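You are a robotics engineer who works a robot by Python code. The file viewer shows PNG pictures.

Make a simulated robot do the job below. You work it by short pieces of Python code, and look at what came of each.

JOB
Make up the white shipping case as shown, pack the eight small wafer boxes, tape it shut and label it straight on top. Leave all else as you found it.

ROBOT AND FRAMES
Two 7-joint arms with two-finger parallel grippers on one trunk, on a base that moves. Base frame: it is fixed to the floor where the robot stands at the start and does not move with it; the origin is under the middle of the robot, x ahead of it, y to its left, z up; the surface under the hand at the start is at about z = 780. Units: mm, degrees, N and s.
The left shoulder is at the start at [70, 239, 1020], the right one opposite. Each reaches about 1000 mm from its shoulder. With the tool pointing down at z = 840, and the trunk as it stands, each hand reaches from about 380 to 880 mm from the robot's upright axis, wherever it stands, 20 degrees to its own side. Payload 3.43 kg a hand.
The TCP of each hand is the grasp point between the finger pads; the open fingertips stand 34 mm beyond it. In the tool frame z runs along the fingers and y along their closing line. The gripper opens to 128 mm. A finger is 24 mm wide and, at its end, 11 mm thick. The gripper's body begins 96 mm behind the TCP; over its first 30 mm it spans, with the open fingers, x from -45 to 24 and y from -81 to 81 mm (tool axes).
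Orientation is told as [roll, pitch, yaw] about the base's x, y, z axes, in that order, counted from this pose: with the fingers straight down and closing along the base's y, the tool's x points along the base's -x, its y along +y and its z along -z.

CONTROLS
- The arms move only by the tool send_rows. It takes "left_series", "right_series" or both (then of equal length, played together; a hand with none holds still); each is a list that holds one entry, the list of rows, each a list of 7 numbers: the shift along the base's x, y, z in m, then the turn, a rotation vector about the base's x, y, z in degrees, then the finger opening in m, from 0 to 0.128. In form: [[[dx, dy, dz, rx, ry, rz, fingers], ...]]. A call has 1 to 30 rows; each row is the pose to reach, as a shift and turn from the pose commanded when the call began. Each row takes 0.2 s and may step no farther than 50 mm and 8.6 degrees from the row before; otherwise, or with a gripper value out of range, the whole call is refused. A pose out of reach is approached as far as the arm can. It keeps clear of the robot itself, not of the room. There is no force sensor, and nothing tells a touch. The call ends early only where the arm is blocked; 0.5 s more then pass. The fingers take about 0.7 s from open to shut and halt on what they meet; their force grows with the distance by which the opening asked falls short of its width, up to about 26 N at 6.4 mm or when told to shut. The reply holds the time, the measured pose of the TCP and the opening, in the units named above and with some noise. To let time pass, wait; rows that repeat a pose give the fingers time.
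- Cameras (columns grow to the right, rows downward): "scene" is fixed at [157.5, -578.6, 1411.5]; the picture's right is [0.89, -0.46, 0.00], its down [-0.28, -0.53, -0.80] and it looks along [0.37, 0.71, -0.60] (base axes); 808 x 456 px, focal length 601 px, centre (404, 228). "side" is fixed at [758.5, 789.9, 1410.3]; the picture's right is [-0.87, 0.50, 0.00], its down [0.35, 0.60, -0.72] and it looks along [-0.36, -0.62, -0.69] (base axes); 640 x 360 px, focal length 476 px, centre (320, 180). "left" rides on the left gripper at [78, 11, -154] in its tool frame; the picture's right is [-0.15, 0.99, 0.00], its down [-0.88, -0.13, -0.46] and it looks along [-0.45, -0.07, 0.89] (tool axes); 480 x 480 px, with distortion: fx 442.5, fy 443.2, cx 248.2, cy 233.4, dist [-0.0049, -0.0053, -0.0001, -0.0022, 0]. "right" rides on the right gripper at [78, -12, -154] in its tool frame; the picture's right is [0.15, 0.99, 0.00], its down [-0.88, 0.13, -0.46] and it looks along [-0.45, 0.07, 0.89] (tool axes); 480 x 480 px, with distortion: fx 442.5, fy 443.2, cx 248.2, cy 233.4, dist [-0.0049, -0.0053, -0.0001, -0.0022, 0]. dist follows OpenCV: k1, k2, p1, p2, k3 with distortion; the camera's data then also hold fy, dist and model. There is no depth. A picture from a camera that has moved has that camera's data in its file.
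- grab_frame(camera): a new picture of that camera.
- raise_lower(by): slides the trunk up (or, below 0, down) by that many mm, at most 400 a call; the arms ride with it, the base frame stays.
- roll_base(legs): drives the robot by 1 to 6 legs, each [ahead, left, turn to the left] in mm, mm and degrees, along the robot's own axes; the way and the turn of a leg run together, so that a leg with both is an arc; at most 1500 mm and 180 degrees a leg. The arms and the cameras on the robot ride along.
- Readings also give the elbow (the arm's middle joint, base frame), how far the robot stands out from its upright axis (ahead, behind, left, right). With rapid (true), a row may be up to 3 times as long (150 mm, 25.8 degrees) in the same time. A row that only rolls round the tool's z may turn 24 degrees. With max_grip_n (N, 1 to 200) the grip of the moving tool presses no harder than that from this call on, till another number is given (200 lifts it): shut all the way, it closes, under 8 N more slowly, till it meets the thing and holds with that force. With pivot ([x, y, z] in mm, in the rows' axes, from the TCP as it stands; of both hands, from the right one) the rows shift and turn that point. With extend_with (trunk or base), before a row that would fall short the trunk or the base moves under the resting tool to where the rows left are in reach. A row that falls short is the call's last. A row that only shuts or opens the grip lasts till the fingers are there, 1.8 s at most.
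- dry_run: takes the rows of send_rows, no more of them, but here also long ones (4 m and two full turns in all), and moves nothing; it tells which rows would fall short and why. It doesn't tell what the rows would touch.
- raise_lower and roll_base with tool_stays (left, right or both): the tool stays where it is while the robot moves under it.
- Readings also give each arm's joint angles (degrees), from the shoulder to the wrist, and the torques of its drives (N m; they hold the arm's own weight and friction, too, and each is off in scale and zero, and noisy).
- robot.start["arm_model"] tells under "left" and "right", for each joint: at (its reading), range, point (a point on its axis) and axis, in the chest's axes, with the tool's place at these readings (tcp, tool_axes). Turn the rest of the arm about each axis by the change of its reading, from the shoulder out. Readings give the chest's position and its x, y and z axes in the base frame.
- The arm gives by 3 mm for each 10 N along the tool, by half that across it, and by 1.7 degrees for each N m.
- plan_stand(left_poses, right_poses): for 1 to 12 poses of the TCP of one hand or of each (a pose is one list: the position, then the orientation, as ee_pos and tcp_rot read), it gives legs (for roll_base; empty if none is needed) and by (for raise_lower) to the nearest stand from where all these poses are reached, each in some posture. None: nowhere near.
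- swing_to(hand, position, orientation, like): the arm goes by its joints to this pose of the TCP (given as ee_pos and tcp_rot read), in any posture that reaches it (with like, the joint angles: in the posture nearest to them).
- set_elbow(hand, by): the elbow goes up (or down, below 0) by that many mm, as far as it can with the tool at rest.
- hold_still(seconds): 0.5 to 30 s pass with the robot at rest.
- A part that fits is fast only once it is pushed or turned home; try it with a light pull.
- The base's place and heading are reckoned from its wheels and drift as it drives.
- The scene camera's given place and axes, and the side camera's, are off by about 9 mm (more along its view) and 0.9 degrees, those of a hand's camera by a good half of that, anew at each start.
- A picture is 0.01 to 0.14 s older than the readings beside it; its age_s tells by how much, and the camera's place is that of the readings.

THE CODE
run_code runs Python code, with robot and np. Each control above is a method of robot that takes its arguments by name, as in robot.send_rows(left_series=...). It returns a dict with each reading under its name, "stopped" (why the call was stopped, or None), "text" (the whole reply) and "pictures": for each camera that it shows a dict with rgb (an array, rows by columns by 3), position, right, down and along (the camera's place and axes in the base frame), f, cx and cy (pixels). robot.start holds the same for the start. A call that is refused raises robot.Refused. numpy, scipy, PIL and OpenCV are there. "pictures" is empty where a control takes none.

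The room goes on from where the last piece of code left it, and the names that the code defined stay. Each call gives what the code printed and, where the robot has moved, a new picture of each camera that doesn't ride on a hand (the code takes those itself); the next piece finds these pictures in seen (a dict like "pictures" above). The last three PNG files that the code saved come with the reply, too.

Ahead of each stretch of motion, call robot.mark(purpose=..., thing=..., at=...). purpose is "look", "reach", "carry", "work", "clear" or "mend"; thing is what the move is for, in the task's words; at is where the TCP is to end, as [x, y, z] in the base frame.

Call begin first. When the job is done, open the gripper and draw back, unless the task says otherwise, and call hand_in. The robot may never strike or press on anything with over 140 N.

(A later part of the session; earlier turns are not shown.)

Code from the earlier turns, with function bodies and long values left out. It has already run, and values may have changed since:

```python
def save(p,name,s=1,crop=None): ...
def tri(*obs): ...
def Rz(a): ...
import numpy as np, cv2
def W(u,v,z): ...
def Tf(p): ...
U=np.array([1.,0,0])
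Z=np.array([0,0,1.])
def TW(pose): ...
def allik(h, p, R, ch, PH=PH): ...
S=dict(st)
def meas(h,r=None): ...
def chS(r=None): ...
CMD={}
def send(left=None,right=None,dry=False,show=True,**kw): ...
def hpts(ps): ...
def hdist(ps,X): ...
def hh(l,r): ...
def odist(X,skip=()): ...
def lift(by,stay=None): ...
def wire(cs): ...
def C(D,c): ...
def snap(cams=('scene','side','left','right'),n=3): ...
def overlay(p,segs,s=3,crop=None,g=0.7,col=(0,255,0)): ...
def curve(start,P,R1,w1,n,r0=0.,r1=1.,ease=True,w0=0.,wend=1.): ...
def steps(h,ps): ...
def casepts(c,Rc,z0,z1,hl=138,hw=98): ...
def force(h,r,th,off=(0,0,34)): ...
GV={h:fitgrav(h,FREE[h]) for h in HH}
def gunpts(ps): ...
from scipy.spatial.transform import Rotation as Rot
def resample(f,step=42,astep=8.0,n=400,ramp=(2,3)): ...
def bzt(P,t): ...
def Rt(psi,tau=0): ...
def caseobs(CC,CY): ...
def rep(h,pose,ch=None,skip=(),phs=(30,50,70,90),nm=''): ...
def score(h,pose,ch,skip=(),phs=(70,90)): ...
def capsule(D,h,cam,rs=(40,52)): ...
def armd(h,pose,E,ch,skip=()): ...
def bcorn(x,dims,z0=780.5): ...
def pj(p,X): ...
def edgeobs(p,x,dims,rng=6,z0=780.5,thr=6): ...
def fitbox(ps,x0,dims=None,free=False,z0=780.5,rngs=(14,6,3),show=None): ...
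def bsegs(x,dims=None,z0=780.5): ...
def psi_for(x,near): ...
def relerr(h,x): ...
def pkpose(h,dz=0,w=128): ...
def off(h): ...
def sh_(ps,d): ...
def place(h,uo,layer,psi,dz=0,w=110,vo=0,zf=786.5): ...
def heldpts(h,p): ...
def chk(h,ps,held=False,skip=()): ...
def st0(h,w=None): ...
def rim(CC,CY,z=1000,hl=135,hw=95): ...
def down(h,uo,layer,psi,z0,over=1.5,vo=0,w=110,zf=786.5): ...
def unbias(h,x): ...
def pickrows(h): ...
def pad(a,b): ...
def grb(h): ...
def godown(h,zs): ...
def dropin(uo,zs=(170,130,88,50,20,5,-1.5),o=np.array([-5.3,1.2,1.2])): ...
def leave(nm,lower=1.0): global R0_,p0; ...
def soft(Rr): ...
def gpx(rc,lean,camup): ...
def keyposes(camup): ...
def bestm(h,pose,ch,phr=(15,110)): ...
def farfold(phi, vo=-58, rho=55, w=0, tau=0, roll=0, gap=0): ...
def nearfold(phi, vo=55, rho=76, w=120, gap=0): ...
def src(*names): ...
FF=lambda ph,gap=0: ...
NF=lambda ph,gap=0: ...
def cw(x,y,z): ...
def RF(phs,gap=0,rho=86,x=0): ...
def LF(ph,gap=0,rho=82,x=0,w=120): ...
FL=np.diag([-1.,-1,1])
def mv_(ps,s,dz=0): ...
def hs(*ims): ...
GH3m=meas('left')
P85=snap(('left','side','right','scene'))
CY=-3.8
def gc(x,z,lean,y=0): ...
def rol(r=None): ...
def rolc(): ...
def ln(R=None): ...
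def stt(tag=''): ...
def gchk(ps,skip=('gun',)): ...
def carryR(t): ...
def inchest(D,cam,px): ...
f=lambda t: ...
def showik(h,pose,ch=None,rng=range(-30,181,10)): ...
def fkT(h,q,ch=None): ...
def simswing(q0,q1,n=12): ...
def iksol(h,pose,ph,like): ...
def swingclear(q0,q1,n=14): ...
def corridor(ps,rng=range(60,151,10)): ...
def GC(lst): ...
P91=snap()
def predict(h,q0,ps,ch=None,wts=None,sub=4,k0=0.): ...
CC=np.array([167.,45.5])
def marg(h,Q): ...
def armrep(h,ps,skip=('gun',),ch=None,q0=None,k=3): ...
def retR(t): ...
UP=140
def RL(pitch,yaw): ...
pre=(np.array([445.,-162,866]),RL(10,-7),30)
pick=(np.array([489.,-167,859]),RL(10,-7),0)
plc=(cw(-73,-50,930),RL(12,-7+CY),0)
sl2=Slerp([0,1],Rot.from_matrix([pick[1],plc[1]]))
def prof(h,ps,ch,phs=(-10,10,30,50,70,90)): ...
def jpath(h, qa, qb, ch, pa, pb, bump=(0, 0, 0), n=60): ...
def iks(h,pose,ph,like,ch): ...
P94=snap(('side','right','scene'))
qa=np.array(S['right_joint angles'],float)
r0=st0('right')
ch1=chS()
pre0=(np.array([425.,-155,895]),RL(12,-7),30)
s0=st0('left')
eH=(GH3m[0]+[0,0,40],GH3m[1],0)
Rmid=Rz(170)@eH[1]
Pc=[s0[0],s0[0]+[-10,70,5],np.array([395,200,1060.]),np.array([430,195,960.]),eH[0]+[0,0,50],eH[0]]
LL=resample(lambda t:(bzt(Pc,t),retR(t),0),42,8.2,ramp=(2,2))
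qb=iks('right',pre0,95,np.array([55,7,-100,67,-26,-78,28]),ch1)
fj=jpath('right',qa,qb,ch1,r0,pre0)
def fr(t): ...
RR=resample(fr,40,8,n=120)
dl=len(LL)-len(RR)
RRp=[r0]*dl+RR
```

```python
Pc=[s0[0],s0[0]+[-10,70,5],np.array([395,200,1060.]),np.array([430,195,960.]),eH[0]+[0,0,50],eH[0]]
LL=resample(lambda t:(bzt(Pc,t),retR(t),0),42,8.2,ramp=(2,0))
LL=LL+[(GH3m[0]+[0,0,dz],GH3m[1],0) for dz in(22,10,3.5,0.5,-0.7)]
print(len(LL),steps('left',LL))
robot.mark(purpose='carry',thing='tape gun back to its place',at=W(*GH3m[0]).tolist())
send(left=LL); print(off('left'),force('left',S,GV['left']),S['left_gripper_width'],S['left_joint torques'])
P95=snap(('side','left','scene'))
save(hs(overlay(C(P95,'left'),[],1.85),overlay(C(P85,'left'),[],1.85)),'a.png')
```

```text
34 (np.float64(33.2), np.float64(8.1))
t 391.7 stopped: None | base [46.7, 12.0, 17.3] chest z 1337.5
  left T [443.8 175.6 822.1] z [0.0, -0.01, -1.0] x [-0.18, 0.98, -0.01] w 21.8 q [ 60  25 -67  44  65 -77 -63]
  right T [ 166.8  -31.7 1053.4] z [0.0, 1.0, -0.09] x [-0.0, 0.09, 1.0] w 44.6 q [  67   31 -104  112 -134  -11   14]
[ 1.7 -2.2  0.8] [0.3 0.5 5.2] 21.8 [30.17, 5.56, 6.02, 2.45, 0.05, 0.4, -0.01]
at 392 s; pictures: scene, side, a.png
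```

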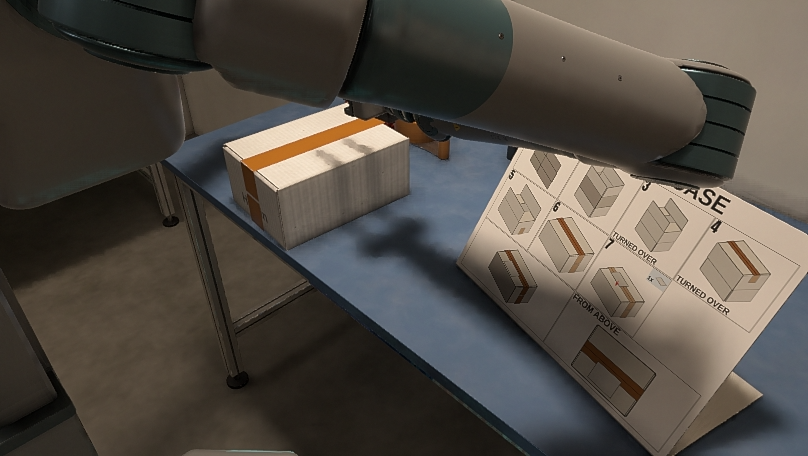

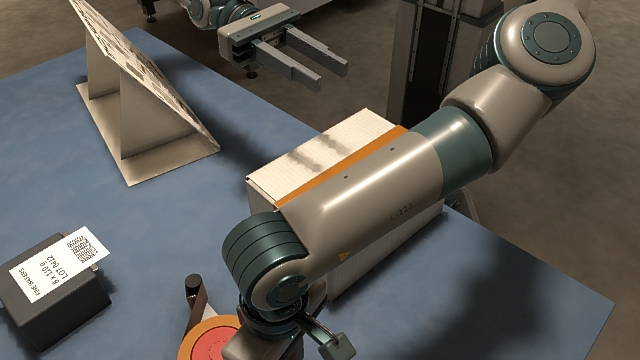

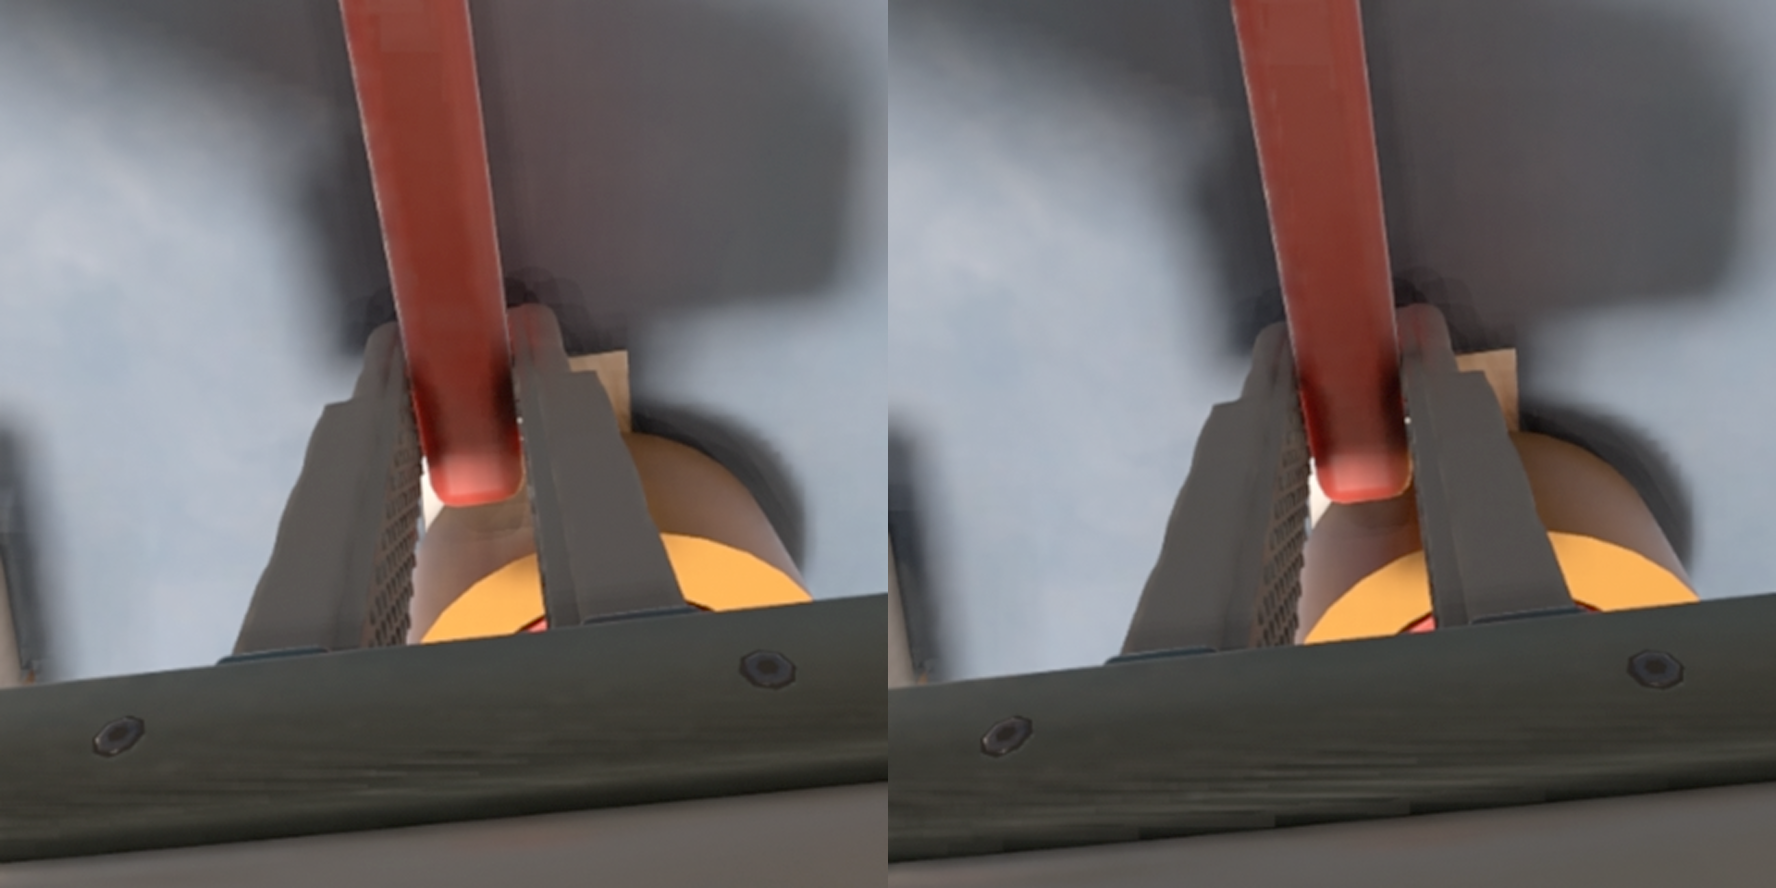

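```python
p0,R0_=CMD['left']; p0=p0+[1.2,-1.5,0]
robot.mark(purpose='clear',thing='tape gun',at=W(*(p0+[0,0,90])).tolist())
send(left=[(p0,R0_,48)],show=False)
up_=[(p0+[0,0,dz],R0_,48) for dz in(10,35,68)]
send(left=up_,show=False)
eL=(np.array([225.,150,1035]),Rz(CY)@Rt(-90),100)
LL=curve(st0('left'),[CMD['left'][0]+[0,5,90],np.array([340,175,1040.]),eL[0]],eL[1],100,len(RR),ease=True)
print(steps('left',LL),[round(hh(l,r)) for l,r in zip(LL,RR)]); chk('left',LL); armrep('left',LL,k=10)
robot.mark(purpose='reach',thing='label on the dispenser',at=W(*pick[0]).tolist())
send(left=LL,right=RR); print(off('left'),off('right'))
P96=snap()
save(hs(overlay(C(P96,'right'),[],1.95),overlay(C(P96,'left'),wire(casepts(CC,Rz(CY),781,904.5)),1.95)),'a.png')
save(overlay(C(P96,'side'),[],6,crop=(0,150,260,360)),'b.png')
```

```text
(np.float64(18.2), np.float64(0.8)) [204, 198, 184, 168, 149, 130, 116, 104, 103, 108, 119, 131, 147, 168, 193, 200, 209, 222, 228, 221, 216]
left gun22 gun31 gun41 gun54 gun66 cas77 cas71 cas67 cas65 cas68 cas74 cas80 cas85 cas89 cas92 cas94 cas95 cas96 cas96 cas96 cas96 (np.float64(18.2), np.float64(0.8))
    [443 177 896] [ 64  29 -68  53  67 -84 -59] m 31 E [ 122  270 1182]
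    [ 357  172 1009] [ 66  43 -66  87  73 -96 -48] m 18 E [  76  359 1218]
    [ 225  150 1035] [ 62  53 -64 116  77 -99 -36] m 15 E [  19  414 1223]
   min margin 16 max dq/row 4.0 arm cas202 cas209 cas218 cas227 cas238 cas248 cas258 cas267 cas276 cas283 cas291 cas297 cas301 cas305 cas307 cas309 cas310 cas310 cas310 cas310 cas309
t 400.1 stopped: None | base [46.7, 12.0, 17.3] chest z 1336.6
  left T [ 225.1  152.3 1035.5] z [0.0, 0.0, -1.0] x [0.07, 1.0, 0.0] w 100.5 q [  63   53  -64  116   77 -100  -36]
  right T [ 425.2 -156.4  892.6] z [0.97, -0.11, -0.21] x [-0.11, -0.99, 0.01] w 30.2 q [ 29   5 -59  79 -49 -62  -8]
[0.1 2.3 0.5] [ 0.2 -1.4 -2.4]
at 400 s; pictures: scene, side, a.png, b.png
```

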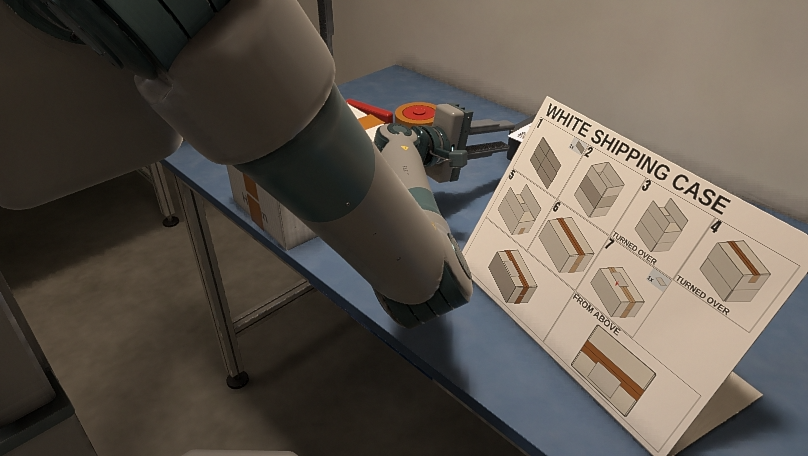

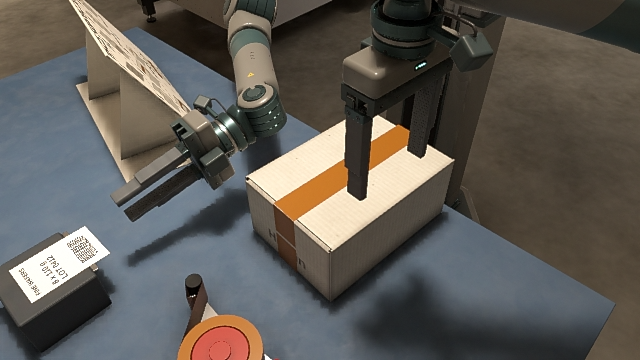

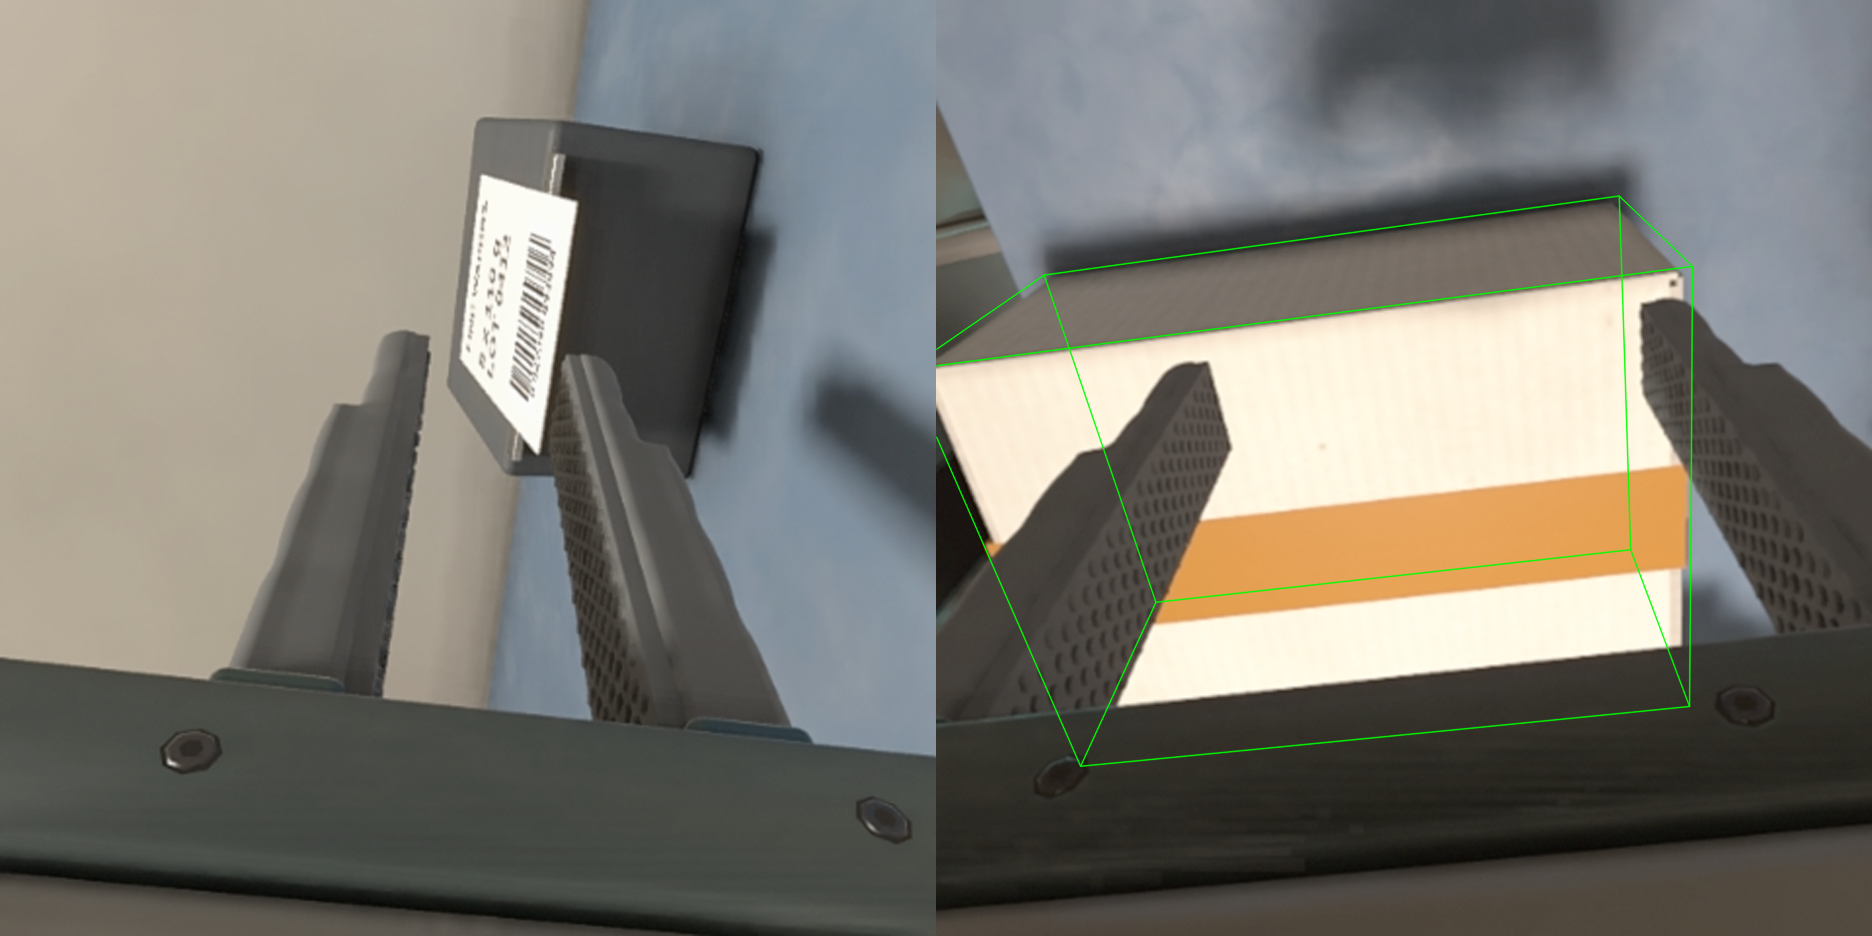

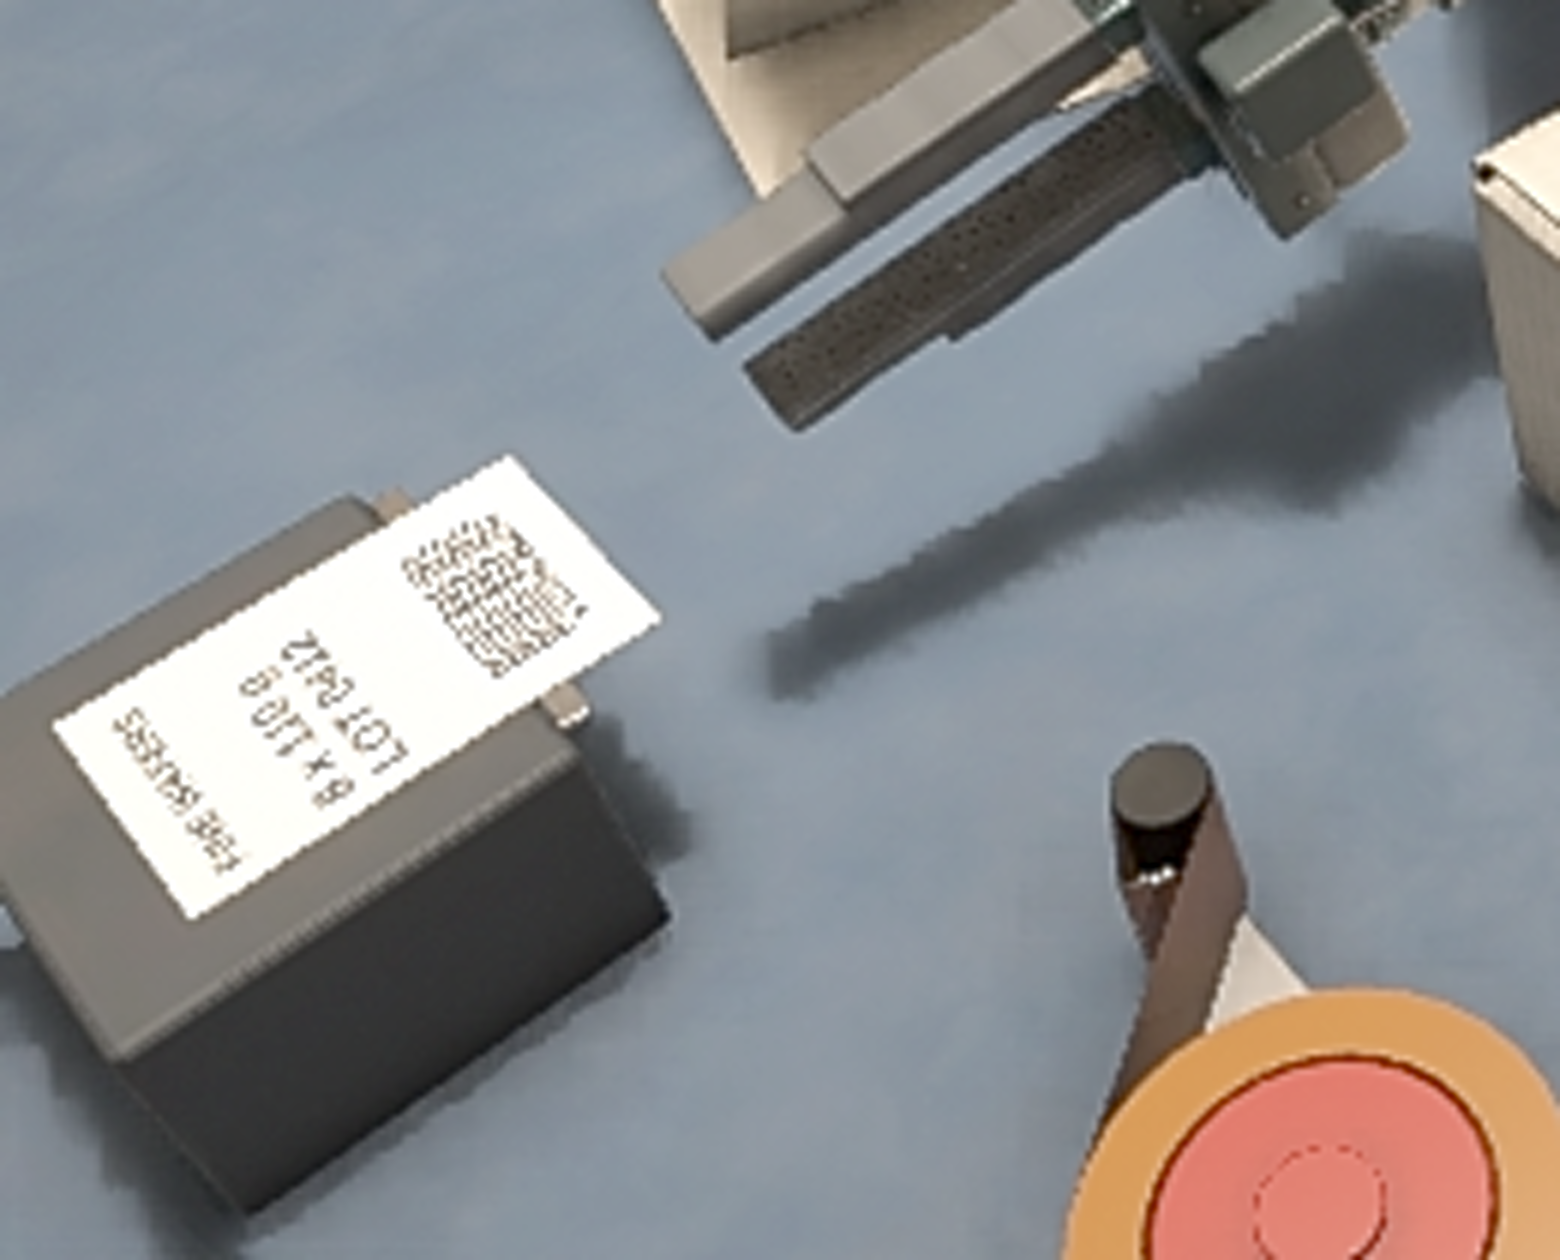

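```python
pr=C(P96,'right'); psd=C(P96,'side')
cr={'NR':((578,201),(510,455)),'NL':((540,453),(662,617)),'FL':((460,360),(192,920)),'FR':((481,175),(52,723)),'barR':((563,155),(402,490)),'barL':((518,460),(588,712))}
LC={}
for k,(a,b) in cr.items():
    X,res_=tri((pr,a[0]/1.95,a[1]/1.95),(psd,b[0]/6,b[1]/6+150)); LC[k]=X; print(k,X,res_)
for a,b in(('NR','NL'),('FR','FL'),('NR','FR'),('NL','FL')):
    d=LC[b]-LC[a]; print(a,b,round(np.linalg.norm(d),1),round(np.degrees(np.arctan2(d[1],d[0])),1),round(d[2],1))
p91=C(P91,'left'); print(tri((p91,(1116-960)/1.85,286/1.85),(pr,578/1.95,201/1.95)),tri((p91,(1068-960)/1.85,348/1.85),(pr,540/1.95,453/1.95)))
pm,Rm=meas('right'); fs=[]
for sg in(-1,1):
    X=[pm+Rm@np.array(x) for x in((12,sg*15.1,34),(-12,sg*15.1,34),(-12,sg*15.1,-12),(12,sg*15.1,-12))]
    fs+=[(X[i],X[(i+1)%4]) for i in range(4)]
save(hs(overlay(pr,fs,4,crop=(160,50,400,280)),overlay(psd,fs,7,crop=(70,150,200,282))),'a.png')
```

```text
NR [ 503.1 -203.9  856.6] [0.8, 0.8]
NL [ 502.5 -129.2  855.9] [0.2, 0.2]
FL [ 616.8 -127.1  857.3] [0.7, 0.7]
FR [ 617.  -202.8  858. ] [1.4, 1.4]
barR [ 527.3 -214.9  854.8] [0.9, 0.9]
barL [ 528.4 -117.   854.4] [0.7, 0.7]
NR NL 74.7 90.4 -0.6
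FR FL 75.7 90.1 -0.7
NR FR 113.9 0.5 1.4
NL FL 114.3 1.0 1.3
(array([ 504.1, -203.3,  855.6]), [0.0, 0.0]) (array([ 503.5, -128.7,  855.6]), [0.1, 0.1])
at 400 s; pictures: a.png
```

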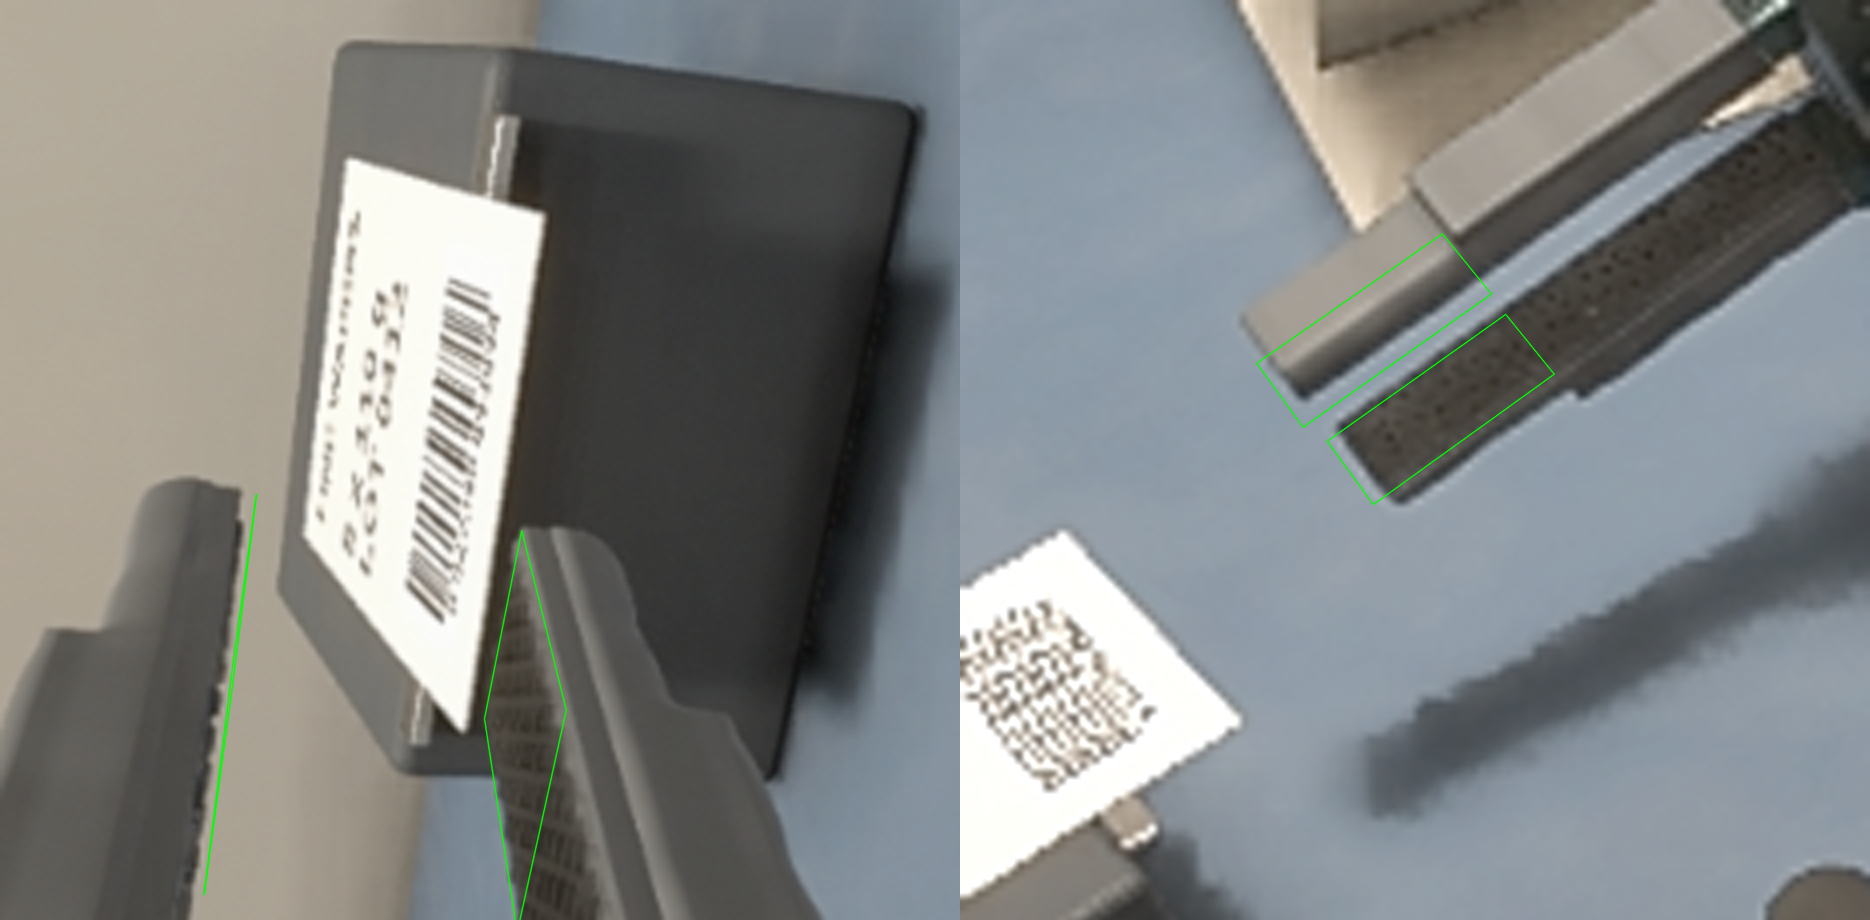

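```python
def lpick(pitch,yaw,back=0,dz=0):
    R=RL(pitch,yaw); c=np.array([512.3,-166.2,855.2+dz])   # middle of the 18 mm overlap
    return (c-25*R[:,2]-back*(Rz(yaw)@U),R)
for yaw in(-7,-5,-3):
    o=[]
    for back in(0,30,60):
        p=lpick(6,yaw,back)+(22,); X=hpts(p); E=Tf(np.array(S['right_elbow']))+[30-back*0.8,25,20]
        o.append((odist(X,skip=('case','disp','gun')),odist(X,skip=('card','gus','disp','gun')),round(X[:,2].min()-780.5,1),armd('right',p,E,chS(),('gun',))))
    print(yaw,o)
YW=-5.5
e=lpick(6,YW,26)+(22,); s0=st0('right')
RR=curve(s0,[s0[0]+[14,-2,-18],e[0]+[-12,1,2],e[0]],e[1],22,6)
chk('right',RR); armrep('right',RR+[lpick(6,YW)+(22,)],k=6);
```

```text
-7 [(('card', 35), ('case', 24), np.float64(6.8), ('case', 23)), (('card', 32), ('case', 22), np.float64(6.8), ('case', 22)), (('card', 32), ('case', 21), np.float64(6.8), ('case', 20))]
-5 [(('card', 28), ('case', 35), np.float64(6.8), ('case', 32)), (('card', 23), ('case', 35), np.float64(6.8), ('case', 32)), (('card', 22), ('case', 34), np.float64(6.8), ('case', 31))]
-3 [(('card', 22), ('case', 45), np.float64(6.8), ('case', 41)), (('card', 15), ('case', 45), np.float64(6.8), ('case', 42)), (('card', 13), ('case', 45), np.float64(6.8), ('case', 42))]
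right cas21 cas23 cas26 car28 car26 car26 (np.float64(11.3), np.float64(1.3))
    [ 429 -156  890] [ 29   4 -59  76 -51 -62  -5] m 27 E [  -8 -393  970]
    [ 488 -164  858] [ 35   0 -61  55 -62 -53  14] m 23 E [  26 -364  994]
   min margin 23 max dq/row 6.0 arm cas27 cas25 cas25 cas27 cas28 cas29 cas30
at 400 s; pictures: none, as the robot has not moved
```

```python
oR=np.array([0,1.,2.0])
RR=curve(s0,[s0[0]+[14,-2,-18],e[0]+[-12,1,2]+oR,e[0]+oR],e[1],22,6)
robot.mark(purpose='reach',thing='label on the dispenser',at=W(*lpick(6,YW)[0]).tolist())
send(right=RR); print(off('right'),force('right',S,GV['right']))
P97=snap(('right','side','scene'))
pr=C(P97,'right'); pm,Rm=meas('right'); w_=S['right_gripper_width']/2; fs=[]
for sg in(-1,1):
    X=[pm+Rm@np.array(x) for x in((12,sg*w_,34),(-12,sg*w_,34),(-12,sg*w_,-12),(12,sg*w_,-12))]
    fs+=[(X[i],X[(i+1)%4]) for i in range(4)]
Lq=[LC[k] for k in('NR','NL','FL','FR')]; ls=[(Lq[i],Lq[(i+1)%4]) for i in range(4)]
save(hs(overlay(pr,fs+ls,3,crop=(120,0,400,310)),overlay(C(P97,'side'),[],6,crop=(40,160,200,315))),'a.png')
```

```text
t 402.0 stopped: None | base [46.7, 12.0, 17.3] chest z 1336.6
  left T [ 225.   152.2 1035.6] z [0.0, 0.0, -1.0] x [0.07, 1.0, 0.0] w 100.5 q [  63   53  -64  116   77 -100  -36]
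  right T [ 461.2 -160.4  858.8] z [0.99, -0.09, -0.11] x [-0.09, -1.0, 0.01] w 21.6 q [ 32   2 -61  62 -61 -55   9]
[-0.5 -0.1 -1. ] [-1.6 -0.6 -0.6]
at 402 s; pictures: scene, side, a.png
```

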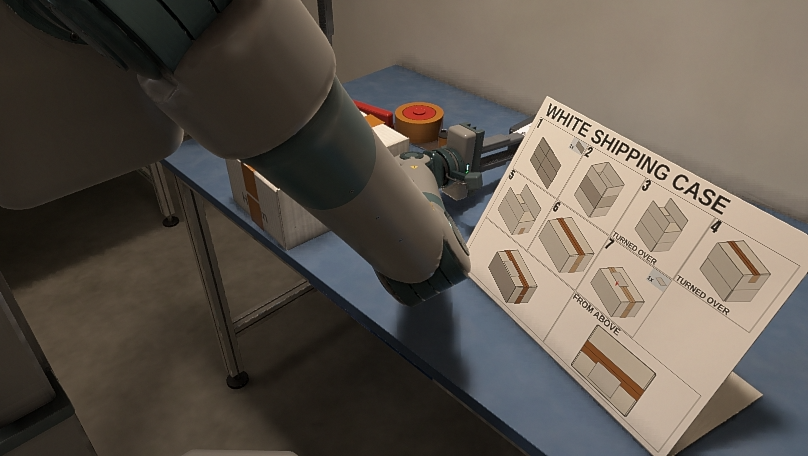

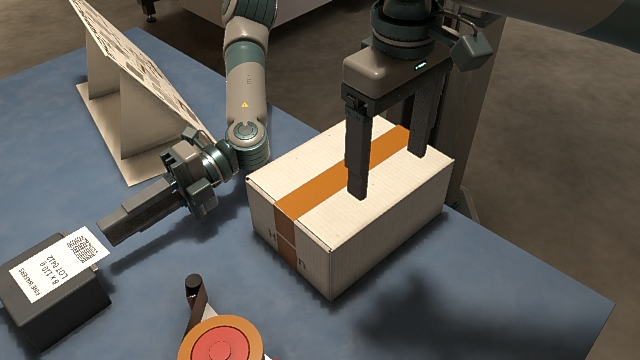

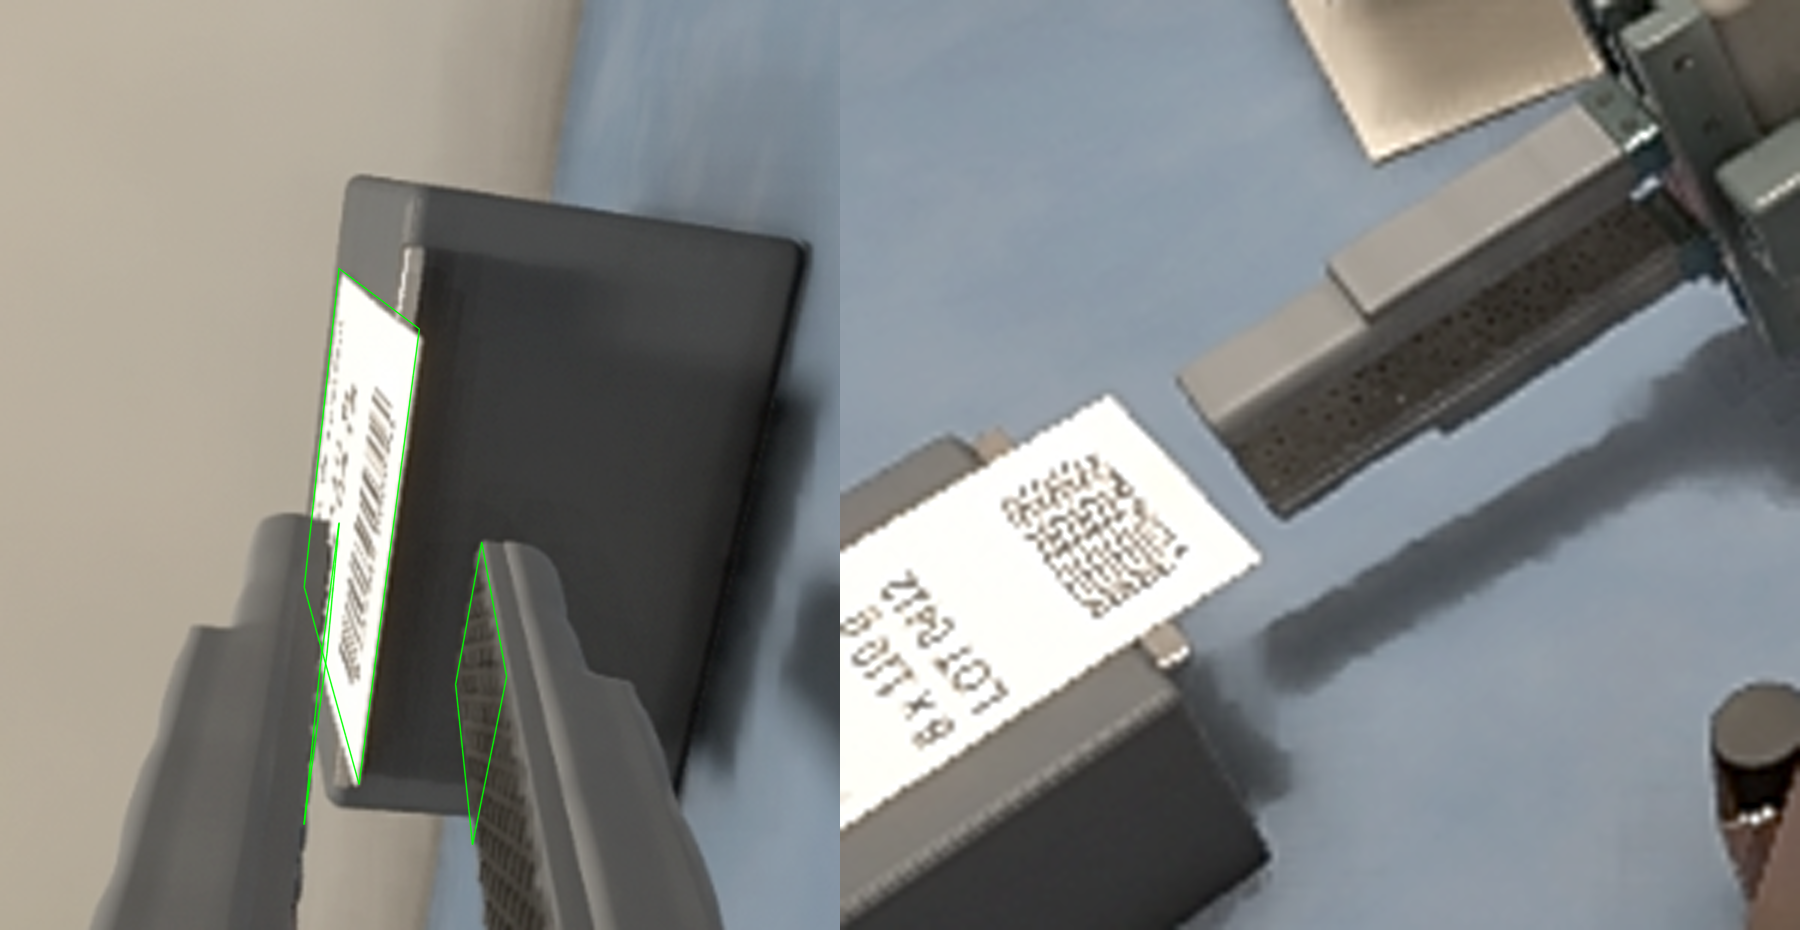

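```python
p0,R0_=CMD['right']; d=Rz(YW)@U*26.8+[0,0,-0.5]
send(right=[(p0+d*s,R0_,w) for s,w in((0.25,22),(0.62,20),(0.9,18),(1,16))],show=False)
print(meas('right')[0],force('right',S,GV['right']))
send(right=[(p0+d,R0_,0)],max_grip_n=200); print(off('right'),force('right',S,GV['right']),S['right_joint torques'])
P98=snap(('right','side','scene'))
save(hs(overlay(C(P98,'right'),ls,3,crop=(120,30,400,340)),overlay(C(P98,'side'),[],6,crop=(0,190,160,345))),'a.png')
```

```text
[ 486.5 -165.   858. ] [ 1.9 -0.5 -1.3]
t 404.0 stopped: None | base [46.7, 11.9, 17.3] chest z 1337.1
  left T [ 224.7  152.2 1035.6] z [0.0, 0.0, -1.0] x [0.07, 1.0, 0.0] w 100.5 q [  63   53  -64  116   77 -100  -36]
  right T [ 487.7 -165.2  860.5] z [0.99, -0.09, -0.09] x [-0.09, -1.0, 0.01] w 0.1 q [ 34   1 -60  56 -63 -52  13]
[-0.7 -2.3  1.2] [ 1.6  0.5 -6.7] [18.74, -5.7, 3.24, 6.22, 0.18, 0.27, 0.12]
at 404 s; pictures: scene, side, a.png
```

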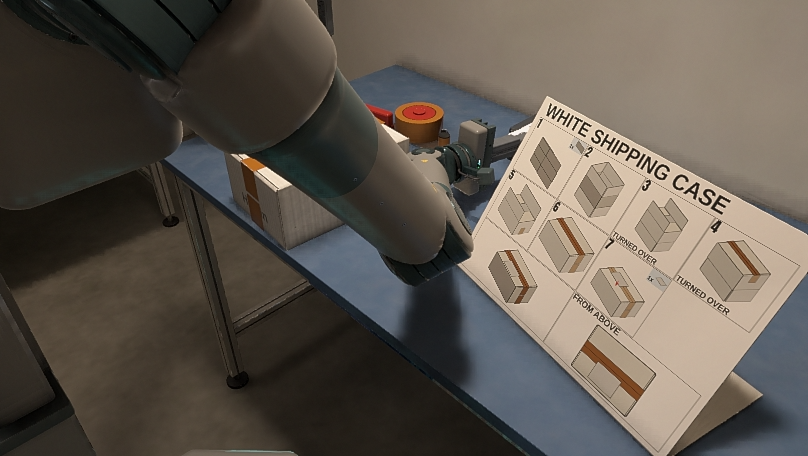

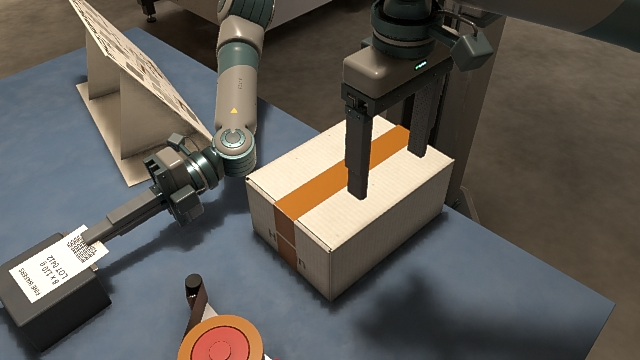

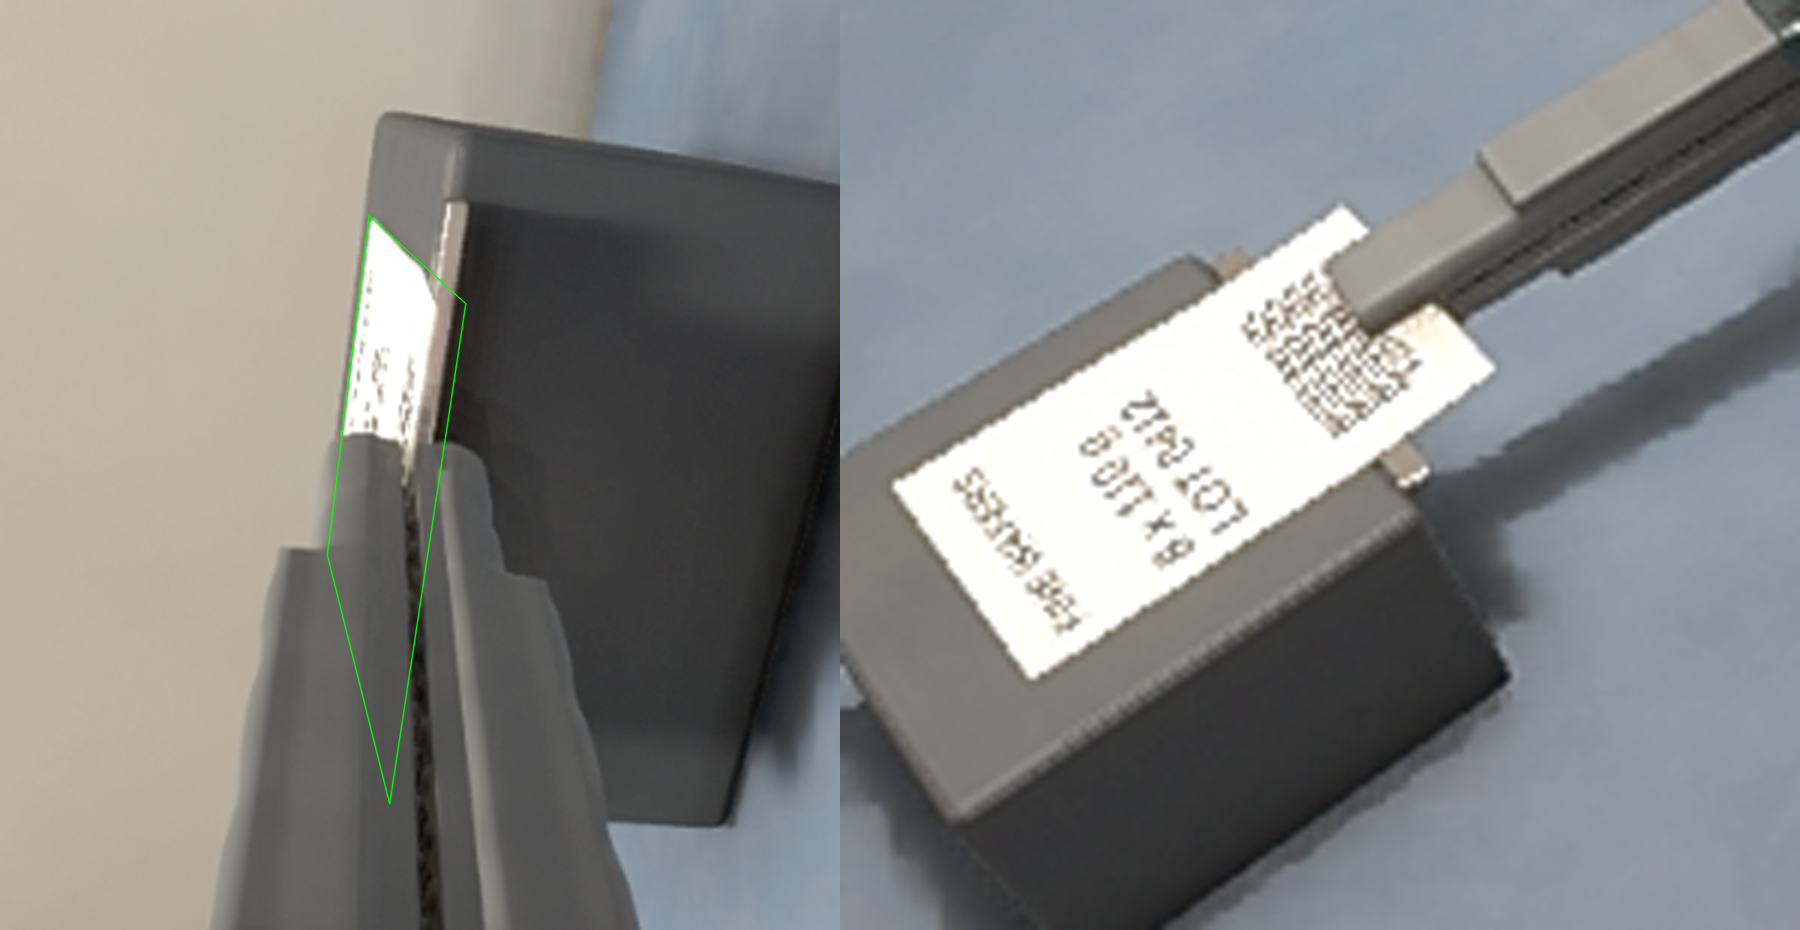

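```python
p0,R0_=CMD['right']; bk=-(Rz(YW)@U)
robot.mark(purpose='carry',thing='label off the dispenser',at=W(*(p0+bk*14+Z*12)).tolist())
send(right=[(p0+bk*a+Z*b,R0_,0) for a,b in((0.5,3),(3,6),(7,9),(11,11),(14,12))]); print(off('right'),force('right',S,GV['right']))
P99=snap(('right','side','scene'))
save(hs(overlay(C(P99,'right'),ls,3,crop=(120,30,400,340)),overlay(C(P99,'side'),[],6,crop=(0,190,160,345))),'a.png')
```

```text
t 405.5 stopped: None | base [46.7, 12.0, 17.3] chest z 1337.1
  left T [ 224.9  152.3 1035.7] z [0.0, 0.0, -1.0] x [0.07, 1.0, 0.0] w 100.5 q [  63   53  -64  116   77 -100  -36]
  right T [ 473.  -162.   871.7] z [0.99, -0.09, -0.11] x [-0.09, -1.0, 0.0] w 0.1 q [ 33   2 -60  62 -61 -54   8]
[-1.4 -0.4  0.4] [ 0.5 -1.1 -0.7]
at 405 s; pictures: scene, side, a.png
```

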